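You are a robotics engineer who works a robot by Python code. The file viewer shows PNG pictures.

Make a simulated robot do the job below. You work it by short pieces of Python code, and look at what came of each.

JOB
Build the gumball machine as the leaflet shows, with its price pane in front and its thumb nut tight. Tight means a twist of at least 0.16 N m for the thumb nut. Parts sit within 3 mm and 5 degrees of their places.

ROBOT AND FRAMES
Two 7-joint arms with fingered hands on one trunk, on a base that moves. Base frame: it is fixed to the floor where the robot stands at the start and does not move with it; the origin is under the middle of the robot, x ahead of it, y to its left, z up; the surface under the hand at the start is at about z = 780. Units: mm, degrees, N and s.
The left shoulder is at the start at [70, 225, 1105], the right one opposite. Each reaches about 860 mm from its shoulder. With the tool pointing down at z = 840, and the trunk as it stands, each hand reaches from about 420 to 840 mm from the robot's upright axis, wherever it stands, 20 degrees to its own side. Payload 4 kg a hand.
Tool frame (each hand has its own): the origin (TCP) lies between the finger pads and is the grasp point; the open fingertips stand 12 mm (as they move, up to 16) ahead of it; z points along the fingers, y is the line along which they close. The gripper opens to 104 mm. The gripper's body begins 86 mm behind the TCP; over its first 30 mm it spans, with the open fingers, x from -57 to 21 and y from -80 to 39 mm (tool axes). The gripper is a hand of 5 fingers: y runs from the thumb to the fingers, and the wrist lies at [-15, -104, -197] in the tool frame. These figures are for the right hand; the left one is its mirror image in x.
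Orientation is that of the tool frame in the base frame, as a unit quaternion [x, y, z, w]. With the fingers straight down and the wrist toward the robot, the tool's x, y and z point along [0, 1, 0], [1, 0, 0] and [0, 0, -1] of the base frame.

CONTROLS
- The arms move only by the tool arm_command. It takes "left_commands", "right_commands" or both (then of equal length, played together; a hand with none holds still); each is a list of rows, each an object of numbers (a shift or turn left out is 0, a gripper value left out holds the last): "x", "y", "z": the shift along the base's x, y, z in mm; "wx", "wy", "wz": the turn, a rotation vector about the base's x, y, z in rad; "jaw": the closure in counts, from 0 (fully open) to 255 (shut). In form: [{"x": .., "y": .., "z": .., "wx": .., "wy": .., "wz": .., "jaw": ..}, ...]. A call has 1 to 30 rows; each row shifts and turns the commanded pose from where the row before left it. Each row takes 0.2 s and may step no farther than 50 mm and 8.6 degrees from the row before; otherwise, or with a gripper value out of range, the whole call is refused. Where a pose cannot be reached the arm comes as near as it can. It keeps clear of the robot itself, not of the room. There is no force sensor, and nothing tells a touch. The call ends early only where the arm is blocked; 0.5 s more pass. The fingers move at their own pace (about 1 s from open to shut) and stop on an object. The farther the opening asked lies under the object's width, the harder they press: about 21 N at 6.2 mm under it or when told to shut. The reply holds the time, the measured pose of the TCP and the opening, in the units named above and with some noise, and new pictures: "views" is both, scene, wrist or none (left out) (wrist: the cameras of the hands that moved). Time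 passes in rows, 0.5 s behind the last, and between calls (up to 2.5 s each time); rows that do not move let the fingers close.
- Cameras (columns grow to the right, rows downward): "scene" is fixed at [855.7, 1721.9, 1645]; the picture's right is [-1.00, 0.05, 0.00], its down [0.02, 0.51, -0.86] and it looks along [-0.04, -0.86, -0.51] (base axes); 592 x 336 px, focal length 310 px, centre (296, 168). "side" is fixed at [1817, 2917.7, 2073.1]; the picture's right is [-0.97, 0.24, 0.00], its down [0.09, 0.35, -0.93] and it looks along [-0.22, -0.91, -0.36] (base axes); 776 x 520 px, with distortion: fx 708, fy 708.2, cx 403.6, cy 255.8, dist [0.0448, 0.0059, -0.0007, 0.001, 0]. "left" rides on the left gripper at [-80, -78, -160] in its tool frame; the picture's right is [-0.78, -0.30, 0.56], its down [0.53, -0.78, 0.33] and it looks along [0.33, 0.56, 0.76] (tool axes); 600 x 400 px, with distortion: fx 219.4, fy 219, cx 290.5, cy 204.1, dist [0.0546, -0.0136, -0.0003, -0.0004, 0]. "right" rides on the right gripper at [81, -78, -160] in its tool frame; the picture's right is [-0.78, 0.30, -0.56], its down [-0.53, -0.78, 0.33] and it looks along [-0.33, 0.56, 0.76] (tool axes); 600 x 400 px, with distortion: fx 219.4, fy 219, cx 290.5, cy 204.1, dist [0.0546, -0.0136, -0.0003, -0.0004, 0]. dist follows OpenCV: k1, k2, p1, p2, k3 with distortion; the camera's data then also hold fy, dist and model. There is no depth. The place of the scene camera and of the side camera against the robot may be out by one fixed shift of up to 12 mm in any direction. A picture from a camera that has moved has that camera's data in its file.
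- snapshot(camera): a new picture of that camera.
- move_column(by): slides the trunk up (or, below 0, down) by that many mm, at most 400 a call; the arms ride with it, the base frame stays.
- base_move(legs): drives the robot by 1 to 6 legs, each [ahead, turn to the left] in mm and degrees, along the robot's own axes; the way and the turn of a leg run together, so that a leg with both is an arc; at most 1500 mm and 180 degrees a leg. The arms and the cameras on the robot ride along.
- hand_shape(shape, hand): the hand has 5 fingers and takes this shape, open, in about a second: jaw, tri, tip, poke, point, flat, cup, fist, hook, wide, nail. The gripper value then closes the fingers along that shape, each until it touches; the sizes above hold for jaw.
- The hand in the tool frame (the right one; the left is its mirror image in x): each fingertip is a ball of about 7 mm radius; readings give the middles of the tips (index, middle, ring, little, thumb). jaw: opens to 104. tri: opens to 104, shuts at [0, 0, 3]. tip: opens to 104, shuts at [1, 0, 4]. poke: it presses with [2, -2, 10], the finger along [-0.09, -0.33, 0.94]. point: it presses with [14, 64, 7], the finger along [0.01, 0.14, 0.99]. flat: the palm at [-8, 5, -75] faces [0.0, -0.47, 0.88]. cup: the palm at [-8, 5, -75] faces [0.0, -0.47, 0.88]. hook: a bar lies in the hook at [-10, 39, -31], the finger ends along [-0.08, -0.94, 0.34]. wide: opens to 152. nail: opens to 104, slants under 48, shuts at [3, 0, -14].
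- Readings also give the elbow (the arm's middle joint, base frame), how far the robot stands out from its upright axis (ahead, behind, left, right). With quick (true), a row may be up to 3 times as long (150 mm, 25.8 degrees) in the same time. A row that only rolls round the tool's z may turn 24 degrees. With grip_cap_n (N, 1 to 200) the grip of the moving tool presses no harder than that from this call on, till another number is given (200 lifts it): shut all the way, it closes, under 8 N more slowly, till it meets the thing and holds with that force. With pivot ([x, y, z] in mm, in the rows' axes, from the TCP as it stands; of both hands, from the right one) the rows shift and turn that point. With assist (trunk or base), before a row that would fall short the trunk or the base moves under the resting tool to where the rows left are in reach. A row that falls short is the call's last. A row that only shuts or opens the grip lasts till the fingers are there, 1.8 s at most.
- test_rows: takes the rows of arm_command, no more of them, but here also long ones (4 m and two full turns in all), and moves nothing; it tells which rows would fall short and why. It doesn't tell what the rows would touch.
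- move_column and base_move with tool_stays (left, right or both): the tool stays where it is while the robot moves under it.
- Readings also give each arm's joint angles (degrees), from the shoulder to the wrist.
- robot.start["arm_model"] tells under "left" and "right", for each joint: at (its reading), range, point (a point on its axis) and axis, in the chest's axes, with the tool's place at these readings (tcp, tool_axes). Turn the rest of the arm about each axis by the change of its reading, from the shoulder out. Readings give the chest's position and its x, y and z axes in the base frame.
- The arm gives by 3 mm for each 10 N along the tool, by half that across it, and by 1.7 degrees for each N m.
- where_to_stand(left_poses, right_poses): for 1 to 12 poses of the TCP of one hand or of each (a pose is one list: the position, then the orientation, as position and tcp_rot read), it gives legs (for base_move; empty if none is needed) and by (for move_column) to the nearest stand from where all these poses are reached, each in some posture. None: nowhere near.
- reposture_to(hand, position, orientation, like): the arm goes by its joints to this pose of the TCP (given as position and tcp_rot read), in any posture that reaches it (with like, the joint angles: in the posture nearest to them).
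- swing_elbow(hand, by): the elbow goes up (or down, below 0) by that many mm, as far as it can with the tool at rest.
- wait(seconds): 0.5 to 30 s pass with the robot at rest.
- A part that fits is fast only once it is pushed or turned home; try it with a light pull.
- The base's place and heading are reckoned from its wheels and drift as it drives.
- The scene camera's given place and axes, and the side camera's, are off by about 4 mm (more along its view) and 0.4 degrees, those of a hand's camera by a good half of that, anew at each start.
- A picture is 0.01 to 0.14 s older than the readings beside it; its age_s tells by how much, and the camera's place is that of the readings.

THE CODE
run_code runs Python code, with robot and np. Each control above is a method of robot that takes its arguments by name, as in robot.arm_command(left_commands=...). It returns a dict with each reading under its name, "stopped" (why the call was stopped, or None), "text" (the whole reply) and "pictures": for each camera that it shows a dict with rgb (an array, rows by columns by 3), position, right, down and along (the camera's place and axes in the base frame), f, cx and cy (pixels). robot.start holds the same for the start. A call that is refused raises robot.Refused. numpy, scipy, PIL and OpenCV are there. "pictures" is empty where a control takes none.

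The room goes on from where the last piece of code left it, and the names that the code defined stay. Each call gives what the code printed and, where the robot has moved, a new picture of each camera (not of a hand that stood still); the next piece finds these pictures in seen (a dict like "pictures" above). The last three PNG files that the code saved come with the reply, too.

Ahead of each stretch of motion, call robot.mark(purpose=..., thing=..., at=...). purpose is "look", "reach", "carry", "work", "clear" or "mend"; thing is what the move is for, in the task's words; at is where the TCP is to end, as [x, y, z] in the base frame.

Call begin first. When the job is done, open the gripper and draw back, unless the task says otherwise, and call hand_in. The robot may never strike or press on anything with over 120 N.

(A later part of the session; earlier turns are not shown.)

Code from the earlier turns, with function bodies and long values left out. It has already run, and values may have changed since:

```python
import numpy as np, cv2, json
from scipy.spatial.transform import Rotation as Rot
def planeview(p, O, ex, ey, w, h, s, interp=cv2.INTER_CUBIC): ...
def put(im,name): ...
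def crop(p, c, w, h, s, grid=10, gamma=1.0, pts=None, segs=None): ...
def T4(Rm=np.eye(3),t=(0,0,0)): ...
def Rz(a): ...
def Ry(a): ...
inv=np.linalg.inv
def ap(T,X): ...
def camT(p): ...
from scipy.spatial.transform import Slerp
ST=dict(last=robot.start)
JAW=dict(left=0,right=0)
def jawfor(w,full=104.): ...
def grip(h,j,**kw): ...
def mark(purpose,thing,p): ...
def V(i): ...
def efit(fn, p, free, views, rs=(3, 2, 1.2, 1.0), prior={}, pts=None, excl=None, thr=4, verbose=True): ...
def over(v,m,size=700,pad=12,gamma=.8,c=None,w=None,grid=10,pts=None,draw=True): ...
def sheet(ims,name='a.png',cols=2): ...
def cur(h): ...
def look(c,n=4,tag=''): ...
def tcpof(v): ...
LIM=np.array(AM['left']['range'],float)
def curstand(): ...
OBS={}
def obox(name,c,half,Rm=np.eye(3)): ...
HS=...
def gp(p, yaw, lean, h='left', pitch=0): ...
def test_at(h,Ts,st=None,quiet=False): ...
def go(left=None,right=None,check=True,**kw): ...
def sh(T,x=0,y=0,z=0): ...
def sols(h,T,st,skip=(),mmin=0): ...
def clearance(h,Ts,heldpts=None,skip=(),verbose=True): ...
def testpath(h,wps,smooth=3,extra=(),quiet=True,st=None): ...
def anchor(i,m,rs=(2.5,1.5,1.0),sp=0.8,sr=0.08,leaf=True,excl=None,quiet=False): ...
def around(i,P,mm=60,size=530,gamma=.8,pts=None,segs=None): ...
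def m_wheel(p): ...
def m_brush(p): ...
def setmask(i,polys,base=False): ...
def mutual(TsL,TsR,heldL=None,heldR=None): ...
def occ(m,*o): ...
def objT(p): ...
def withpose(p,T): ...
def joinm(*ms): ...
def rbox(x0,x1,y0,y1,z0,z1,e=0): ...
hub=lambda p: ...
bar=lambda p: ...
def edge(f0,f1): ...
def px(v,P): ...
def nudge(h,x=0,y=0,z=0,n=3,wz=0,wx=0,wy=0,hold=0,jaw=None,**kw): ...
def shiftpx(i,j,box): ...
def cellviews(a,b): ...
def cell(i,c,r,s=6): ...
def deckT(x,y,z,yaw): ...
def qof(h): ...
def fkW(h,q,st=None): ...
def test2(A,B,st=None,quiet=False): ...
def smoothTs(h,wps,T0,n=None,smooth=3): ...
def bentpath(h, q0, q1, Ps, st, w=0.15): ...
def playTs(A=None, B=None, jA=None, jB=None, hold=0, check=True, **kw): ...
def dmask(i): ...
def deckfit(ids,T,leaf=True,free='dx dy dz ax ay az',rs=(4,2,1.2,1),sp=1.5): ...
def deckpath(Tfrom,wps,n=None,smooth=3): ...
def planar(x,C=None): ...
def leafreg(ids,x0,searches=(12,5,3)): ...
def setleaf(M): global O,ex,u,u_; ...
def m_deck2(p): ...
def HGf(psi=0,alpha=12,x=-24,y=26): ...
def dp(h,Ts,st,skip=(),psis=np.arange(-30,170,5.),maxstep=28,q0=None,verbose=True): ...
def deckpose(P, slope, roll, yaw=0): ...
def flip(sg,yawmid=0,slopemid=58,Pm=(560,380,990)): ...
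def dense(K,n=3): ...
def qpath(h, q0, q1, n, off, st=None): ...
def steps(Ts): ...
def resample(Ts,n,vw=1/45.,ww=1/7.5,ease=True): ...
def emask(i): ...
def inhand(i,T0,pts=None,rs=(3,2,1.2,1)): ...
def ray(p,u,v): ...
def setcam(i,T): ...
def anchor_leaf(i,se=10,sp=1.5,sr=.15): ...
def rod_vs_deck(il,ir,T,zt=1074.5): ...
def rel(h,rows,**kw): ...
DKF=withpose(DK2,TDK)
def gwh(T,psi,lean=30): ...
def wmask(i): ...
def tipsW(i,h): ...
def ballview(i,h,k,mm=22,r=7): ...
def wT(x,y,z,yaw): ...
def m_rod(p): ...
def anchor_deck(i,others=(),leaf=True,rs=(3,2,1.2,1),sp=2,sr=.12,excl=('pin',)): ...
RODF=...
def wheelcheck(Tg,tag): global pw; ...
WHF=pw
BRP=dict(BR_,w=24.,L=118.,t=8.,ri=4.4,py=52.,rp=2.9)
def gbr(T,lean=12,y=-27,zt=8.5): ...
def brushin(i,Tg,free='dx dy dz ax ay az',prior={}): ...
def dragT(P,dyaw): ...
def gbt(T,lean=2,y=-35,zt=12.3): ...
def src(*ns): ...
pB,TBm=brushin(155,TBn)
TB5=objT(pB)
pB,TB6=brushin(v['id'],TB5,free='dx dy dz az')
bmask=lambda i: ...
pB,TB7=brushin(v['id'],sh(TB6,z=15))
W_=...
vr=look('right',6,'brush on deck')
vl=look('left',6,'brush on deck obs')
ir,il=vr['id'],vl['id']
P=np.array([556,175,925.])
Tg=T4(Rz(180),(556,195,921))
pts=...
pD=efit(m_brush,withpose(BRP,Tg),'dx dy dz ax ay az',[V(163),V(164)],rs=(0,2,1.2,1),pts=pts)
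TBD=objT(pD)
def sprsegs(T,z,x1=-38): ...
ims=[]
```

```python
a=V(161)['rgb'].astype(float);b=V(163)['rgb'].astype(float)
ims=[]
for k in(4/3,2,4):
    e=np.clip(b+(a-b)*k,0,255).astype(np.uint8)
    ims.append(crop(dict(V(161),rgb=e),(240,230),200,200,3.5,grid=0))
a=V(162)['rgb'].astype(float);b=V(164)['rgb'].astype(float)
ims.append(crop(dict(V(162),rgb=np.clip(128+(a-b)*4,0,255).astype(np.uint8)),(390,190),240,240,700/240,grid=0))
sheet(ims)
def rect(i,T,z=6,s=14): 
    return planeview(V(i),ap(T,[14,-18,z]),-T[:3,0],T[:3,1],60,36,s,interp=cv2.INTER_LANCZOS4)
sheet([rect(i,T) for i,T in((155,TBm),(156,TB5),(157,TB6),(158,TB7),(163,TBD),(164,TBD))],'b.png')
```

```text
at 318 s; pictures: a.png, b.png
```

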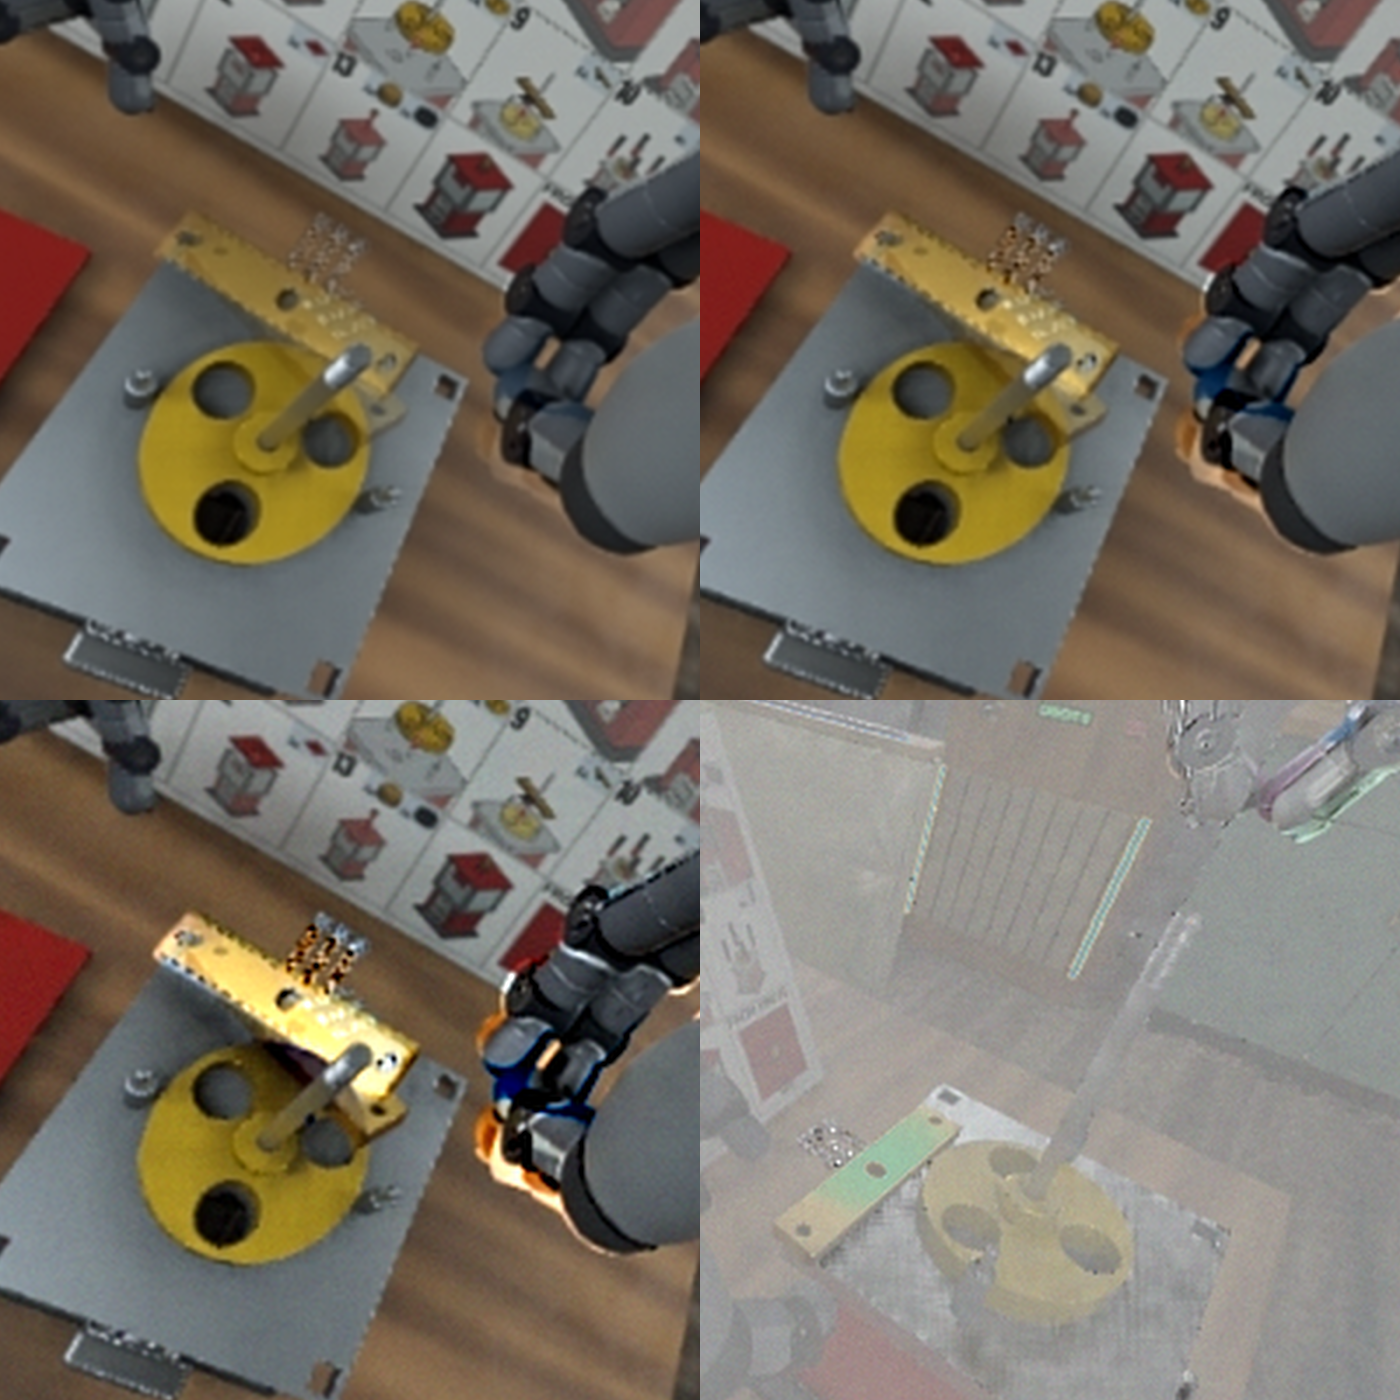

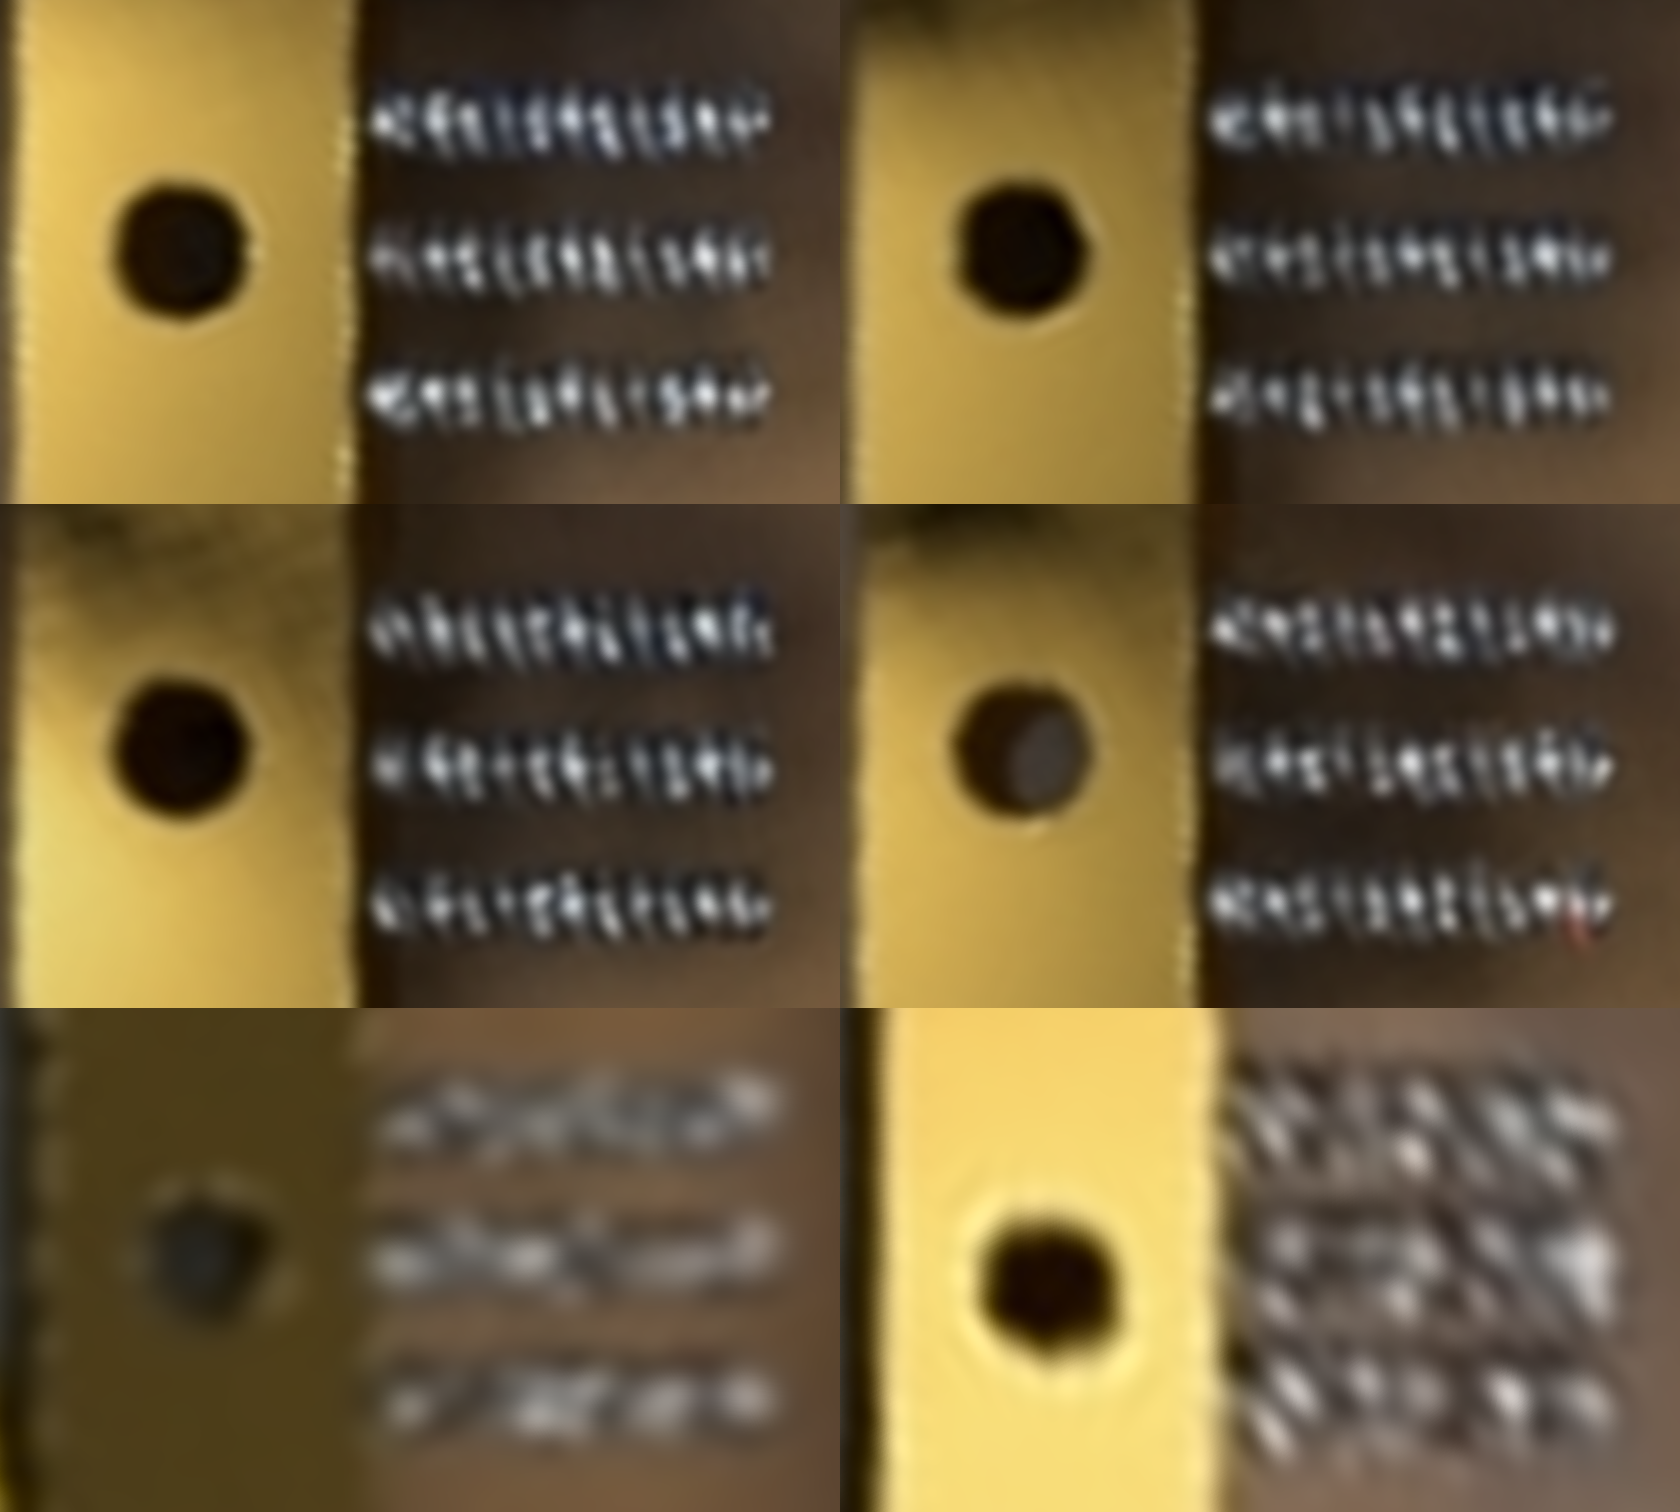

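```python
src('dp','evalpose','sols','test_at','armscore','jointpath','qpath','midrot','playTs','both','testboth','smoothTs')
print(HS.round(0).tolist());print(LIM);print(list(OBS));print(curstand())
```

```text
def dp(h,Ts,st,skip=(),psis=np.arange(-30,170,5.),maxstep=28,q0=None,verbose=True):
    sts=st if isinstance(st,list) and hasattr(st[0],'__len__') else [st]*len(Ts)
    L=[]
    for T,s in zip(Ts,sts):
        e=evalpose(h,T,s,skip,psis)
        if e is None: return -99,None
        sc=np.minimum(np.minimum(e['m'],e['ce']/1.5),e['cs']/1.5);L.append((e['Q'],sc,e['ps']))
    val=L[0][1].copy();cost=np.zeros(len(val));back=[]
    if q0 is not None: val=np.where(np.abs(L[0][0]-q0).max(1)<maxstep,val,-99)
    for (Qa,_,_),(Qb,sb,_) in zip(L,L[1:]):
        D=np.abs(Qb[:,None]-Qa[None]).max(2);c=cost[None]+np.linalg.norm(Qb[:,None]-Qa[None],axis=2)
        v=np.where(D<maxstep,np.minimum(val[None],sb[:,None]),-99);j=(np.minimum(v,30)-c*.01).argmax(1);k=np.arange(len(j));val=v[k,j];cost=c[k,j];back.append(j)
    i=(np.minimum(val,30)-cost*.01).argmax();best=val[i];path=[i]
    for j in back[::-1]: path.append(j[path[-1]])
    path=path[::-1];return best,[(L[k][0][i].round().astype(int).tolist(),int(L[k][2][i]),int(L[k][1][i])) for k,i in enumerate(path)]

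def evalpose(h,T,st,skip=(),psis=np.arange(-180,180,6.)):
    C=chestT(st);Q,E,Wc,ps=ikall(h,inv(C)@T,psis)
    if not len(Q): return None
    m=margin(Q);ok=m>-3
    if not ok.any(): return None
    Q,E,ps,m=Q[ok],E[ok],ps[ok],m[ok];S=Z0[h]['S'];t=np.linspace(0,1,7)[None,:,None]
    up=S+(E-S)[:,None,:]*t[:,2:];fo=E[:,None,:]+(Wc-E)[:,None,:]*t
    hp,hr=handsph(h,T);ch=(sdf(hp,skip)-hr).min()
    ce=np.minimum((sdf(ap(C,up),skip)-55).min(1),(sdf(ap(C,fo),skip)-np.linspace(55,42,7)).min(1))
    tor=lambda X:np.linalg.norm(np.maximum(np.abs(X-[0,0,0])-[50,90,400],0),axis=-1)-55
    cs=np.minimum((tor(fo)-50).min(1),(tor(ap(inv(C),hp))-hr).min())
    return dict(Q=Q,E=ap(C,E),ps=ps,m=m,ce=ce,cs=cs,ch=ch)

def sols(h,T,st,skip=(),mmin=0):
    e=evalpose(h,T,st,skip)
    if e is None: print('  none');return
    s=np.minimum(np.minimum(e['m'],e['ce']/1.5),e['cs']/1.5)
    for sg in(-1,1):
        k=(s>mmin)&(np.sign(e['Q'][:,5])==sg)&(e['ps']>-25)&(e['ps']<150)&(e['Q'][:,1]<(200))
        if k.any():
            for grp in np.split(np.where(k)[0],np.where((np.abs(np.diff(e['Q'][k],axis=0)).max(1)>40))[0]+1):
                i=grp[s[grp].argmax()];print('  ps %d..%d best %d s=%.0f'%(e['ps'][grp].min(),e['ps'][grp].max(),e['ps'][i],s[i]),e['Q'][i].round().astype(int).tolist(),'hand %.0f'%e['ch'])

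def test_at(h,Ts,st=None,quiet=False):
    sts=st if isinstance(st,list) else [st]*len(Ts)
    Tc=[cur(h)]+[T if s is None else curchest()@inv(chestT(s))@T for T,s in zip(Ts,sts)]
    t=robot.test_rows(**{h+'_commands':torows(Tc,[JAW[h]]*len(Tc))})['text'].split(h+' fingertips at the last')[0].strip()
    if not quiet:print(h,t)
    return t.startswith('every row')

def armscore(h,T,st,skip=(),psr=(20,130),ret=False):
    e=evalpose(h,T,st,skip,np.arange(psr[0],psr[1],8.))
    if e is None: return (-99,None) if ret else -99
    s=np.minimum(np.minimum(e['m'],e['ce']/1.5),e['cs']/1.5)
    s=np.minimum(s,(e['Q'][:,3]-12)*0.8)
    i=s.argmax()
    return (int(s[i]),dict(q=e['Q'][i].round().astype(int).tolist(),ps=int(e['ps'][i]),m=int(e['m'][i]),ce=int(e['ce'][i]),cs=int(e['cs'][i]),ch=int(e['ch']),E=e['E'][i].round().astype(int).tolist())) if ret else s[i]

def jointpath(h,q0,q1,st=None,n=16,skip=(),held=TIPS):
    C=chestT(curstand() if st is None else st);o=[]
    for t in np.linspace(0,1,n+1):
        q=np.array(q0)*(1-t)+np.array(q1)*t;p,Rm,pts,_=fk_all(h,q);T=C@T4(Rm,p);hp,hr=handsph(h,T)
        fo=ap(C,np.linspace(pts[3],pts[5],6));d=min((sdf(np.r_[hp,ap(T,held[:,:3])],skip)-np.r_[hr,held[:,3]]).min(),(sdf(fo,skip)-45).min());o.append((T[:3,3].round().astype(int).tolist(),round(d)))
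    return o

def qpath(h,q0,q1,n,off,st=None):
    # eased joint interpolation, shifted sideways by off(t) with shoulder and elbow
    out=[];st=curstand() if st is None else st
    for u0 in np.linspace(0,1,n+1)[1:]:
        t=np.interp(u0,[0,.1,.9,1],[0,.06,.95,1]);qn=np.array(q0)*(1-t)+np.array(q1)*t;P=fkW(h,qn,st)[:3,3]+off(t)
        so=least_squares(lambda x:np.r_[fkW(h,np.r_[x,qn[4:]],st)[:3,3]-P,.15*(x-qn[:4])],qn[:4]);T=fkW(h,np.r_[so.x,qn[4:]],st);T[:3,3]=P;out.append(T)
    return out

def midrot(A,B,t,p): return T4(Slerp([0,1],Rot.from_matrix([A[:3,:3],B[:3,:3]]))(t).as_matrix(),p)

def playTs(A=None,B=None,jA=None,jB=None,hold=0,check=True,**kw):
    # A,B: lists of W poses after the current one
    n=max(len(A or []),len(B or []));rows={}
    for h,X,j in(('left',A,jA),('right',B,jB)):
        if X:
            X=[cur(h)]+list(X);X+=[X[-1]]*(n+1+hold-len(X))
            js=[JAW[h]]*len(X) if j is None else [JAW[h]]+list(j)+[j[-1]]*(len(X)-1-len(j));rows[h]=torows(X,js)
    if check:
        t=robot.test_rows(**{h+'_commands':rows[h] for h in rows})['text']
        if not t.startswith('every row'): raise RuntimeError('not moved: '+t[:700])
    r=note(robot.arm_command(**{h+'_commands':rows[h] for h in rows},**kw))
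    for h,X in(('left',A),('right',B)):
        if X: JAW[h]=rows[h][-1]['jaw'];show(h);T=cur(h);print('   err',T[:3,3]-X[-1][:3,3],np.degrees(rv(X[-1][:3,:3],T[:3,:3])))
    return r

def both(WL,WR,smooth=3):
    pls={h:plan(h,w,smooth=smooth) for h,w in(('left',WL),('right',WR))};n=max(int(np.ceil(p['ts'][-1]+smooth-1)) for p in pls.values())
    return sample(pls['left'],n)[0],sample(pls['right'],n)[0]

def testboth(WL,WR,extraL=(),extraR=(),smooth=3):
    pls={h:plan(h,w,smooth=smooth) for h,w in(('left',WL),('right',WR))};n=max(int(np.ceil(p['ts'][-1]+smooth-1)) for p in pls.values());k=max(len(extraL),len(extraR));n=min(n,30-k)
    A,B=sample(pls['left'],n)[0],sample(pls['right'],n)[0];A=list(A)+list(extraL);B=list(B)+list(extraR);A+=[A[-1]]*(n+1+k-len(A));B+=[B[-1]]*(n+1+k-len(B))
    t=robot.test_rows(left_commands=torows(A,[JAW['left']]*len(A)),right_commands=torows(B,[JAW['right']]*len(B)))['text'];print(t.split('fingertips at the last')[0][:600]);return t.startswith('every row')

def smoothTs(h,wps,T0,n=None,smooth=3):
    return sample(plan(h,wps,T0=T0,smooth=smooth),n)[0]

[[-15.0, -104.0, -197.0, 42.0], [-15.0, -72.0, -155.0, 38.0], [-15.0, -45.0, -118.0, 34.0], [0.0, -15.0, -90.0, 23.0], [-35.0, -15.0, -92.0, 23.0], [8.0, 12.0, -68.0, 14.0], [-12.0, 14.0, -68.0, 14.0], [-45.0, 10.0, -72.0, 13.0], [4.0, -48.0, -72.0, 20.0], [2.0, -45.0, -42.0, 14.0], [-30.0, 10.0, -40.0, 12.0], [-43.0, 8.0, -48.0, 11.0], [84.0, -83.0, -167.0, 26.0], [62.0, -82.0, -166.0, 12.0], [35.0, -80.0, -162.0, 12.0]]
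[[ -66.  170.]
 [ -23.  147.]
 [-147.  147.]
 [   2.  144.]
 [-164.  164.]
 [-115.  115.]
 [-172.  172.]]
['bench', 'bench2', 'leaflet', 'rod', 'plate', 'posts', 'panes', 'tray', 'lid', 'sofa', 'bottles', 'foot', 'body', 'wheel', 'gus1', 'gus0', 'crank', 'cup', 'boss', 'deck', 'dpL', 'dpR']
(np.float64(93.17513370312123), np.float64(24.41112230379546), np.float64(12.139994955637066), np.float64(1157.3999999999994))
at 318 s; pictures: none, as the robot has not moved
```

```python
B0=T4(Rz(-4.1),(557.2,193.8,921));B1=T4(Rz(-1.5),(557.5,237.5,921))
def gdrag(B,lean):
    T=B@gp([0,48,8.7],0,lean,'left');return T@T4(t=(1,0,-3.5))
KEY=T4(np.array([[-1,0,0],[0,0,-1],[0,-1,0.]]),(0,33,4))
print(np.linalg.det(KEY[:3,:3]))
def barflip(P,th,yaw=0): return T4(Rz(yaw)@Ry(th),P)@T4(t=(0,0,-4))
st=list(curstand())
print('drag')
for ln in(30,45,60): print(ln);sols('left',gdrag(B0,ln),st,skip=('deck',))
for z in(1050,1157,1280):
    s=st[:3]+[z];print('trunk',z)
    for nm,T in(('key',B1@KEY),('mid',barflip((560,230,1030),-90)@KEY),('hov',barflip((495,175,1092),-180)@KEY),('low',barflip((495,175,1040),-180)@KEY)):
        print(' ',nm);sols('left',T,s,skip=('deck','rod'))
```

```text
1.0
drag
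30
  ps -18..126 best 30 s=27 [27, 26, -14, 117, 55, -87, 30] hand 26
  ps 120..132 best 126 s=9 [-57, 134, 35, 117, 68, -9, 80] hand 26
  ps 0..126 best 42 s=27 [30, 36, -22, 117, -120, 78, -144] hand 26
  ps 120..132 best 126 s=9 [-57, 134, 35, 117, -112, 9, -100] hand 26
  ps 138..138 best 138 s=4 [-50, 143, 24, 117, 154, 3, 0] hand 26
45
  ps -24..114 best 30 s=32 [22, 28, -9, 112, 68, -78, 28] hand 35
  ps 126..126 best 126 s=0 [118, 49, -147, 112, -149, -8, -60] hand 35
  ps 126..144 best 132 s=8 [-58, 135, 27, 112, -124, -11, -82] hand 35
  ps -12..114 best 78 s=30 [52, 60, -60, 112, -91, 39, -142] hand 35
  ps 120..120 best 120 s=7 [114, 53, -140, 112, -12, 7, 159] hand 35
  ps 126..126 best 126 s=0 [118, 49, -147, 112, 31, 8, 120] hand 35
  ps 126..144 best 132 s=8 [-58, 135, 27, 112, 56, 11, 98] hand 35
60
  ps -24..102 best 24 s=38 [17, 23, -2, 106, 78, -76, 24] hand 42
  ps 120..126 best 120 s=10 [105, 55, -137, 106, -149, -20, -60] hand 42
  ps 138..144 best 144 s=5 [-61, 141, 17, 106, -111, -35, -87] hand 42
  ps -18..84 best 48 s=18 [21, 41, -20, 106, -89, 57, -154] hand 42
  ps 102..126 best 108 s=22 [91, 61, -118, 106, -4, 18, 150] hand 42
  ps 138..144 best 144 s=5 [-61, 141, 17, 106, 69, 35, 93] hand 42
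trunk 1050
  key
  ps 30..114 best 78 s=34 [72, 55, -68, 90, 130, -80, 107] hand 62
  ps 30..126 best 96 s=44 [94, 56, -100, 90, -35, 71, -83] hand 62
  ps 120..144 best 132 s=9 [-55, 138, 30, 90, 1, 63, -110] hand 62
  mid
  ps 0..78 best 24 s=33 [28, 28, 2, 111, 98, -66, 52] hand 88
  ps 102..114 best 108 s=15 [119, 66, -132, 111, -142, -31, -36] hand 88
  ps 108..144 best 126 s=22 [-44, 125, 23, 111, -119, -43, -53] hand 88
  ps 0..78 best 24 s=33 [28, 28, 2, 111, -82, 66, -128] hand 88
  ps 96..114 best 102 s=20 [108, 69, -119, 111, 27, 28, 152] hand 88
  ps 108..144 best 126 s=22 [-44, 125, 23, 111, 61, 43, 127] hand 88
  hov
  ps 12..36 best 24 s=12 [32, 23, -9, 104, 149, -64, -58] hand 72
  ps 72..126 best 102 s=31 [96, 56, -110, 104, -133, -73, -124] hand 72
  ps 120..144 best 132 s=9 [-57, 138, 30, 104, -114, -94, -137] hand 72
  ps 12..126 best 48 s=40 [39, 40, -28, 104, -6, 57, 101] hand 72
  ps 120..144 best 132 s=9 [-57, 138, 30, 104, 66, 94, 43] hand 72
  low
  ps 18..36 best 30 s=9 [27, 26, -13, 101, 155, -67, -68] hand 23
  ps 72..126 best 108 s=30 [95, 54, -117, 101, -133, -79, -130] hand 23
  ps 132..144 best 138 s=3 [-63, 143, 26, 101, -115, -99, -143] hand 23
  ps 18..126 best 60 s=43 [40, 46, -41, 101, 4, 63, 86] hand 23
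  ps 132..144 best 138 s=3 [-63, 143, 26, 101, 65, 99, 37] hand 23
trunk 1157
  key
  ps 24..114 best 78 s=39 [58, 52, -65, 85, 124, -76, 98] hand 62
  ps 24..132 best 96 s=48 [78, 54, -94, 85, -41, 67, -91] hand 62
  mid
  ps -24..78 best 24 s=39 [16, 24, 3, 105, 101, -65, 34] hand 88
  ps 96..120 best 108 s=21 [91, 66, -118, 105, -143, -35, -50] hand 88
  ps 132..144 best 144 s=7 [-59, 137, 14, 105, -106, -59, -72] hand 88
  ps -24..66 best 6 s=27 [18, 11, 14, 105, -90, 80, -145] hand 88
  ps 84..120 best 102 s=34 [80, 67, -104, 105, 27, 32, 138] hand 88
  ps 132..144 best 144 s=7 [-59, 137, 14, 105, 74, 59, 108] hand 88
  hov
  ps -24..36 best 6 s=26 [21, 7, 3, 97, 136, -84, -59] hand 72
  ps 78..132 best 108 s=26 [86, 52, -114, 97, -138, -82, -133] hand 72
  ps -24..132 best 60 s=47 [35, 44, -41, 97, 1, 68, 82] hand 72
  low
  ps -24..42 best 6 s=25 [18, 7, 3, 91, 135, -90, -65] hand 23
  ps 84..132 best 114 s=26 [83, 47, -120, 91, -138, -89, -138] hand 23
  ps -24..132 best 60 s=41 [31, 41, -43, 91, -1, 74, 79] hand 23
trunk 1280
  key
  ps 6..120 best 78 s=42 [47, 44, -65, 71, 119, -73, 84] hand 62
  ps 6..138 best 96 s=51 [62, 46, -89, 71, -44, 64, -103] hand 62
  mid
  ps -24..72 best 36 s=48 [9, 29, -8, 91, 115, -58, 8] hand 88
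  ps 102..132 best 114 s=25 [72, 57, -115, 91, -139, -45, -63] hand 88
  ps -24..30 best 0 s=6 [12, 4, 18, 91, -92, 84, -166] hand 88
  ps 66..132 best 102 s=44 [57, 59, -93, 91, 25, 40, 128] hand 88
  hov
  ps -18..42 best 18 s=22 [16, 14, -6, 81, 142, -93, -81] hand 72
  ps 90..138 best 114 s=22 [71, 43, -117, 81, -142, -93, -140] hand 72
  ps -18..138 best 66 s=32 [32, 40, -52, 81, 0, 83, 70] hand 72
  low
  ps -12..48 best 24 s=17 [17, 16, -12, 71, 145, -98, -90] hand 23
  ps 90..138 best 114 s=17 [64, 38, -114, 71, -145, -98, -141] hand 23
  ps -12..138 best 66 s=25 [31, 35, -54, 71, -2, 90, 66] hand 23
at 318 s; pictures: none, as the robot has not moved
```

```python
print(ST['last']['left_fingertips'],ST['last']['left_gripper_width'],JAW)
for ln in(55,65,75):
    Tg=gdrag(B0,ln);Te=gdrag(B1,ln)
    W_=[(sh(Tg,z=22,y=12),16,JAW['left'],7),(Tg,8,JAW['left'])]
    ok,Ts=testpath('left',W_,extra=[Te],quiet=False)
    c=clearance('left',Ts+[Te],verbose=False);print(ln,ok,c[:,0].round().astype(int).tolist(),mutual(Ts,[cur('right')]*len(Ts))[-3:])
    print(dp('left',Ts[::2]+[Te],list(curstand()),skip=('deck',),q0=np.array(qof('left'))))
```

```text
[[-0.2, 27.8, 3.7], [9.3, -4.6, -46.8], [25.4, -6.8, -54.9], [35.9, -8.1, -62.2], [0.4, -28.8, 3.5]] 42.9 {'left': 152, 'right': 255}
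left every row is in reach
55 True [110, 107, 98, 85, 73, 60, 51, 44, 39, 35, 34, 68] [162, 160, 159]
(np.float64(14.003505735140152), [([109, 59, -125, 94, -10, 47, 137], 110, 21), ([107, 60, -125, 97, -10, 41, 141], 110, 21), ([105, 61, -125, 103, -11, 28, 151], 110, 20), ([108, 59, -133, 108, 2, 17, 147], 115, 14), ([105, 58, -132, 108, 5, 15, 143], 115, 15), ([103, 58, -131, 108, 7, 14, 141], 115, 15), ([105, 62, -133, 106, 3, 18, 143], 115, 14)])
left every row is in reach
65 True [110, 107, 97, 84, 71, 58, 48, 41, 36, 33, 32, 69] [179, 182, 183]
(np.float64(24.05919434174392), [([102, 61, -116, 94, -16, 48, 142], 105, 29), ([100, 62, -115, 96, -15, 43, 145], 105, 26), ([101, 61, -123, 100, -1, 33, 143], 110, 24), ([95, 62, -121, 104, 7, 24, 142], 110, 25), ([92, 61, -120, 104, 10, 22, 138], 110, 26), ([90, 60, -120, 103, 12, 21, 137], 110, 27), ([90, 65, -119, 101, 8, 25, 140], 110, 28)])
left every row is in reach
75 True [110, 107, 98, 86, 74, 63, 52, 43, 37, 33, 31, 30, 70] [181, 184, 185]
(np.float64(27.363318882503847), [([102, 61, -116, 94, -16, 48, 142], 105, 29), ([99, 62, -115, 95, -13, 45, 143], 105, 28), ([91, 63, -112, 97, -5, 39, 145], 105, 27), ([83, 63, -109, 99, 6, 32, 143], 105, 29), ([79, 62, -107, 100, 12, 29, 139], 105, 33), ([76, 61, -106, 99, 14, 29, 136], 105, 35), ([74, 65, -103, 97, 10, 32, 139], 105, 32)])
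at 318 s; pictures: scene, side
```

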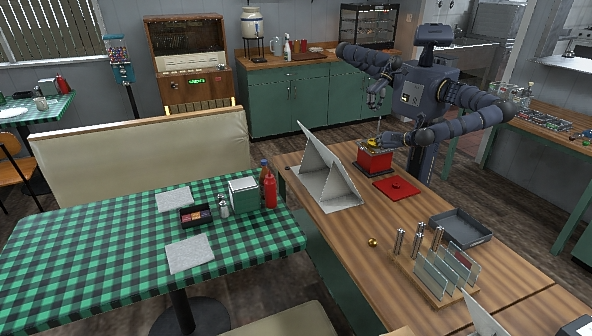

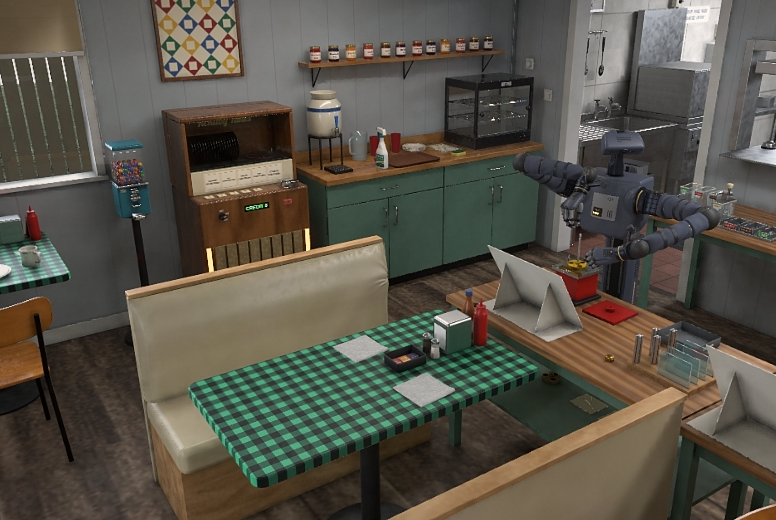

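```python
Tg=gdrag(B0,65)
mark('mend','brush bar',Tg)
go(left=[(sh(Tg,z=24,y=12),16,JAW['left'],7),(sh(Tg,z=12,y=3),8,JAW['left'])],hold=1)
vl=look('left',6,'drag pre');vr=look('right',4,'drag pre obs');il,ir=vl['id'],vr['id'];setcam(ir,camT(V(163)))
mb=m_brush(withpose(BRP,TBD))
anchor(il,[occ(m_deck2(DKF),m_rod(RODF),mb,m_wheel(WHF)),mb],rs=(4,2.5,1.5,1),sp=2,sr=.12,leaf=True,excl=['pin'])
print('true-read',tcpof(V(il))[:3,3]-cur('left')[:3,3])
tp=ap(tcpof(V(il)),np.array(ST['last']['left_fingertips'])[[0,4]]);print(ap(inv(B0),tp))
sheet([over(V(il),joinm(mb,m_deck2(DKF)),size=760,pad=20),around(ir,[560,240,930],60,size=760,pts=tp)])
put(rect(il,TBD),'b.png')
```

```text
left W [560.9 249.8 941.8] ypr [ -4.5   0.6 -65. ] w 42.9 q [89.3, 61.8, -116.0, 104.1, 4.8, 21.5, 143.4] elbow [ 221.   572.3 1147.6]
   err [ 0.1  1.6 -0.5] [-0.  -0.2  0.1] rows 10
view 165 left drag pre
view 166 right drag pre obs
anchor 165 n [69, 81] 378 shift W [0.09, -0.01, 1.65] rot [-0.1, 0.04, -0.13] med 0.02
true-read [-0.3 -0.2  1.6]
[[ 27.3  52.6  21. ]
 [-29.3  52.9  20.5]]
at 320 s; pictures: scene, right, left, side, a.png, b.png
```

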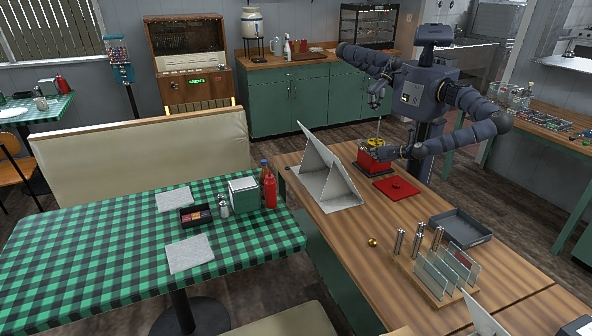

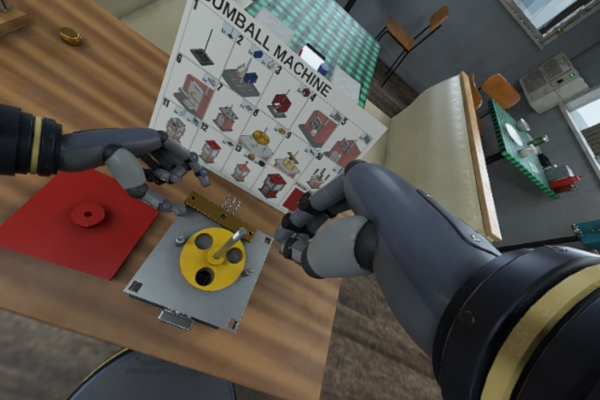

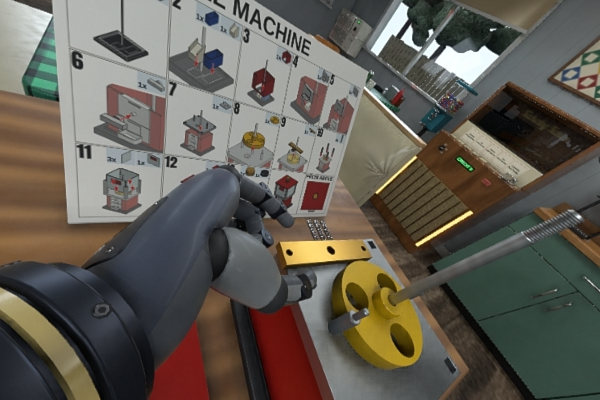

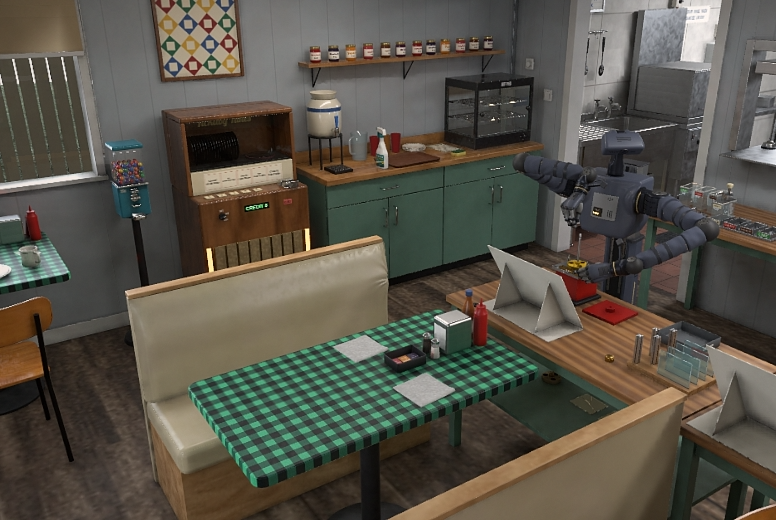

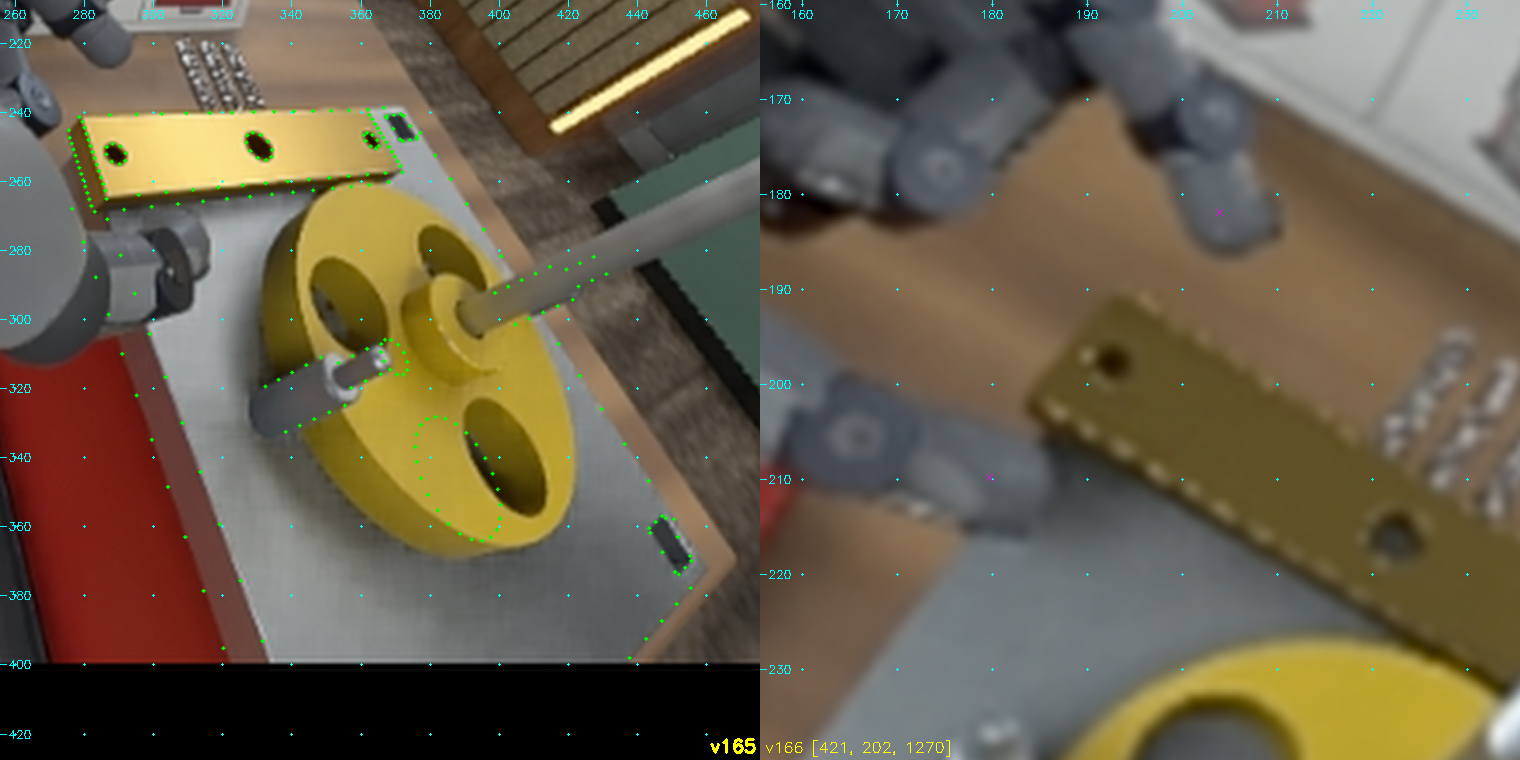

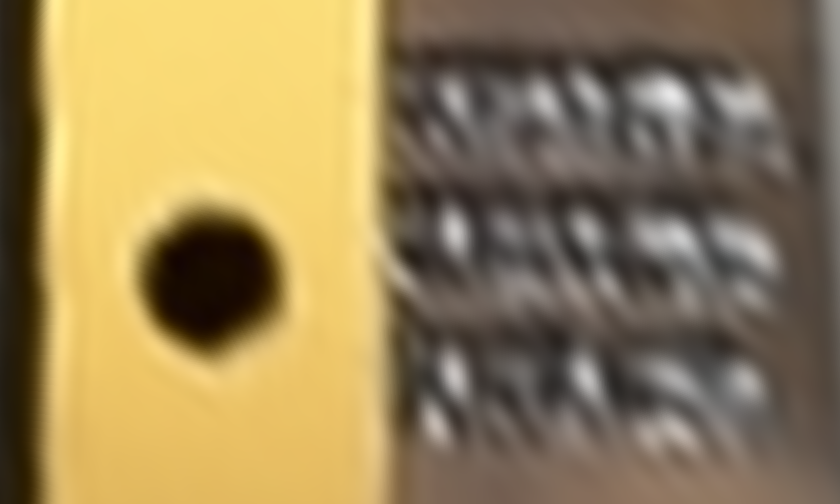

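```python
d=B0[:3,:3]@np.array([1,-4.7,-12.3])
rel('left',[(*(d*.6),jawfor(38)),(*(d*.4),jawfor(34))])
grip('left',255,grip_cap_n=10)
Tc=cur('left');Te=B1@inv(B0)@Tc
mark('mend','brush bar',Te)
go(left=[(Te,9,255,2)],hold=1)
print(ST['last']['left_fingertips'])
vl=look('left',4,'dragged');vr=look('right',4,'dragged obs');il,ir=vl['id'],vr['id'];setcam(ir,camT(V(163)))
Bm=B1@T4(Rz(180));mb=m_brush(withpose(BRP,Bm))
anchor(il,[occ(m_deck2(DKF),m_rod(RODF),mb,m_wheel(WHF))],rs=(4,2.5,1.5,1),sp=2,sr=.12,leaf=True,excl=['pin'])
pD=efit(m_brush,withpose(BRP,Bm),'dx dy dz ax az',[V(il),V(ir)],rs=(4,2,1.2,1));B2=objT(pD)@T4(Rz(180));print(B2[:3,3],Rot.from_matrix(B2[:3,:3]).as_euler('ZYX',degrees=True))
sheet([over(V(il),m_brush(pD),size=760,pad=30),over(V(ir),m_brush(pD),size=760,pad=30)])
```

```text
left W [562.5 244.9 930.4] ypr [ -4.7   0.8 -65. ] w 33.4 q [86.5, 60.9, -114.4, 103.3, 5.6, 21.0, 141.3] elbow [ 227.9  572.8 1138.8]
left W [562.4 244.5 930.6] ypr [ -4.7   0.7 -65. ] w 20.8 q [86.5, 60.9, -114.4, 103.4, 5.7, 20.9, 141.3] elbow [ 228.4  571.7 1140.5]
   tips [[-1.3, 14.5, 4.0], [9.7, -3.2, -51.6], [25.1, -7.2, -59.2], [35.6, -5.6, -65.8], [0.3, -18.2, 2.0]]
left W [559.8 288.1 930.7] ypr [ -1.3  -0.2 -65. ] w 20.7 q [87.8, 65.2, -115.9, 101.3, 4.7, 24.8, 142.3] elbow [ 203.3  576.7 1141.1]
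   err [-0.6 -0.2  0.1] [ 0.1  0.4 -0. ] rows 8
[[-0.7, 14.2, 4.0], [8.3, -3.5, -58.9], [25.4, -5.8, -64.1], [36.8, -4.8, -70.7], [0.3, -18.2, 2.0]]
view 167 left dragged
view 168 right dragged obs
anchor 167 n [83] 405 shift W [-0.01, -0.07, 1.15] rot [-0.22, 0.01, -0.11] med 0.01
dx=-1.04(0.08) dy=-0.19(0.11) dz=0.87(0.12) ax=-0.69(0.12) az=-0.08(0.11)
   n/medres: [(167, 88, 0.15), (168, 82, 0.26)]
[556.5 237.3 921.9] [-1.6 -0.  -0.7]
at 324 s; pictures: scene, left, side, a.png
```

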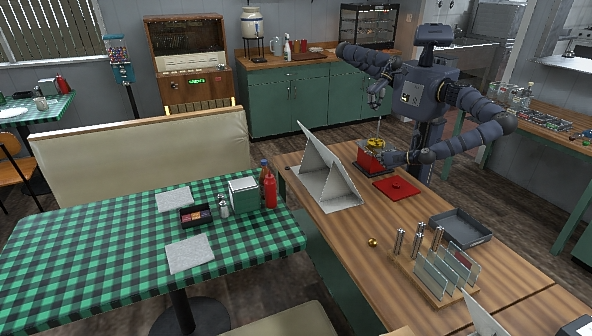

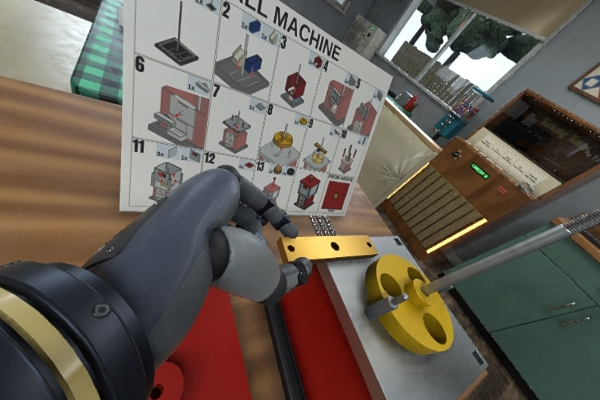

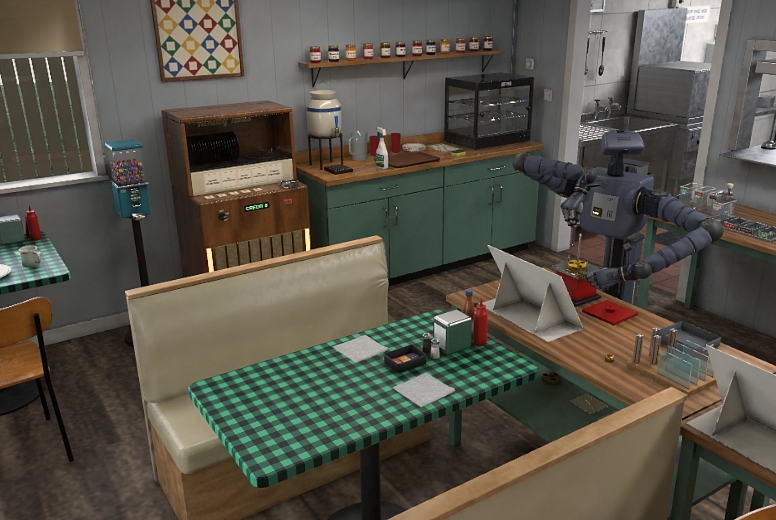

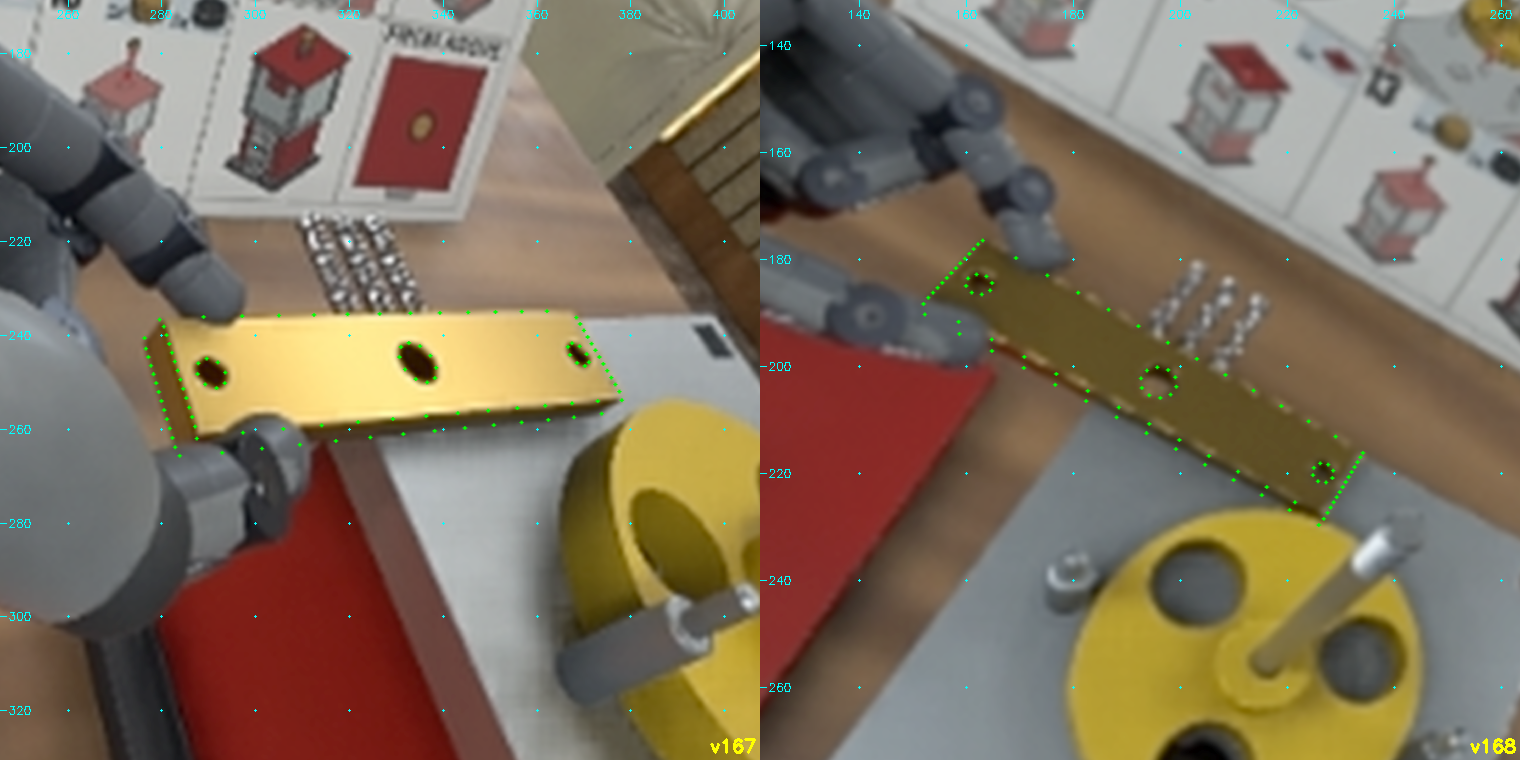

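```python
B2=T4(Rz(-1.6),(556.5,237.3,921));obox('brush',ap(B2,[0,0,4]),[13,59,4],B2[:3,:3])
Tc=cur('left');Tout=sh(Tc,y=38,z=30)
Tkey=B2@KEY;Tpre=sh(Tkey,y=48,x=1.3)
def rollpath(n):
    out=[]
    R1=Ry(270)@Tpre[:3,:3]   # the pre-pose turned back to the start of the roll
    for u0 in np.linspace(0,1,n+1)[1:]:
        t=np.interp(u0,[0,.1,.9,1],[0,.06,.95,1])
        Rb=Slerp([0,1],Rot.from_matrix([Tout[:3,:3],R1]))(min(1,t*2.5)).as_matrix()
        P=Tout[:3,3]*(1-t)+Tpre[:3,3]*t+np.array([-10,8,62])*np.sin(np.pi*t**.85)
        out.append(T4(Ry(-270*t)@Rb,P))
    return out
RP=rollpath(17)
print([np.round(s,0) for s in steps([Tout]+RP)])
fing=np.array([[8,30,0],[-8,30,0],[0,-30,0],[0,42,-30],[0,-45,-20.]])
c=clearance('left',RP,fing)
print(test_at('left',[Tout]+RP+[Tkey]))
print(dp('left',[Tout]+RP+[Tkey],list(curstand()),maxstep=32,q0=np.array(qof('left'))))
print(mutual(RP,[cur('right')]*len(RP)))
```

```text
[array([10, 10]), array([10, 12]), array([11, 18]), array([ 8, 18]), array([ 6, 18]), array([ 3, 18]), array([ 1, 18]), array([ 2, 18]), array([ 5, 18]), array([ 7, 18]), array([ 9, 18]), array([10, 18]), array([12, 18]), array([13, 18]), array([13, 18]), array([ 8, 11]), array([6, 8])]
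hand [74, 78, 79, 75, 71, 69, 70, 72, 72, 78, 80, 81, 76, 64, 56, 54, 53]
held [51, 54, 56, 57, 58, 60, 61, 63, 64, 66, 62, 45, 31, 25, 26, 29, 34]
left left hand would fall short: row 9, 10, 11, 12, 13, 14, 15, 16, 17, 18, 19 (row 9: joint 6 at its end (1 is at the shoulder); short by 2.0 mm and 15.0 degrees; another posture of the arm reaches the last pose; with assist the robot looks for a place from which the rows are in reach)
False
(-99, None)
[214, 205, 195, 188, 184, 182, 182, 182, 183, 187, 194, 205, 204, 202, 202, 204, 206]
at 324 s; pictures: scene, side
```

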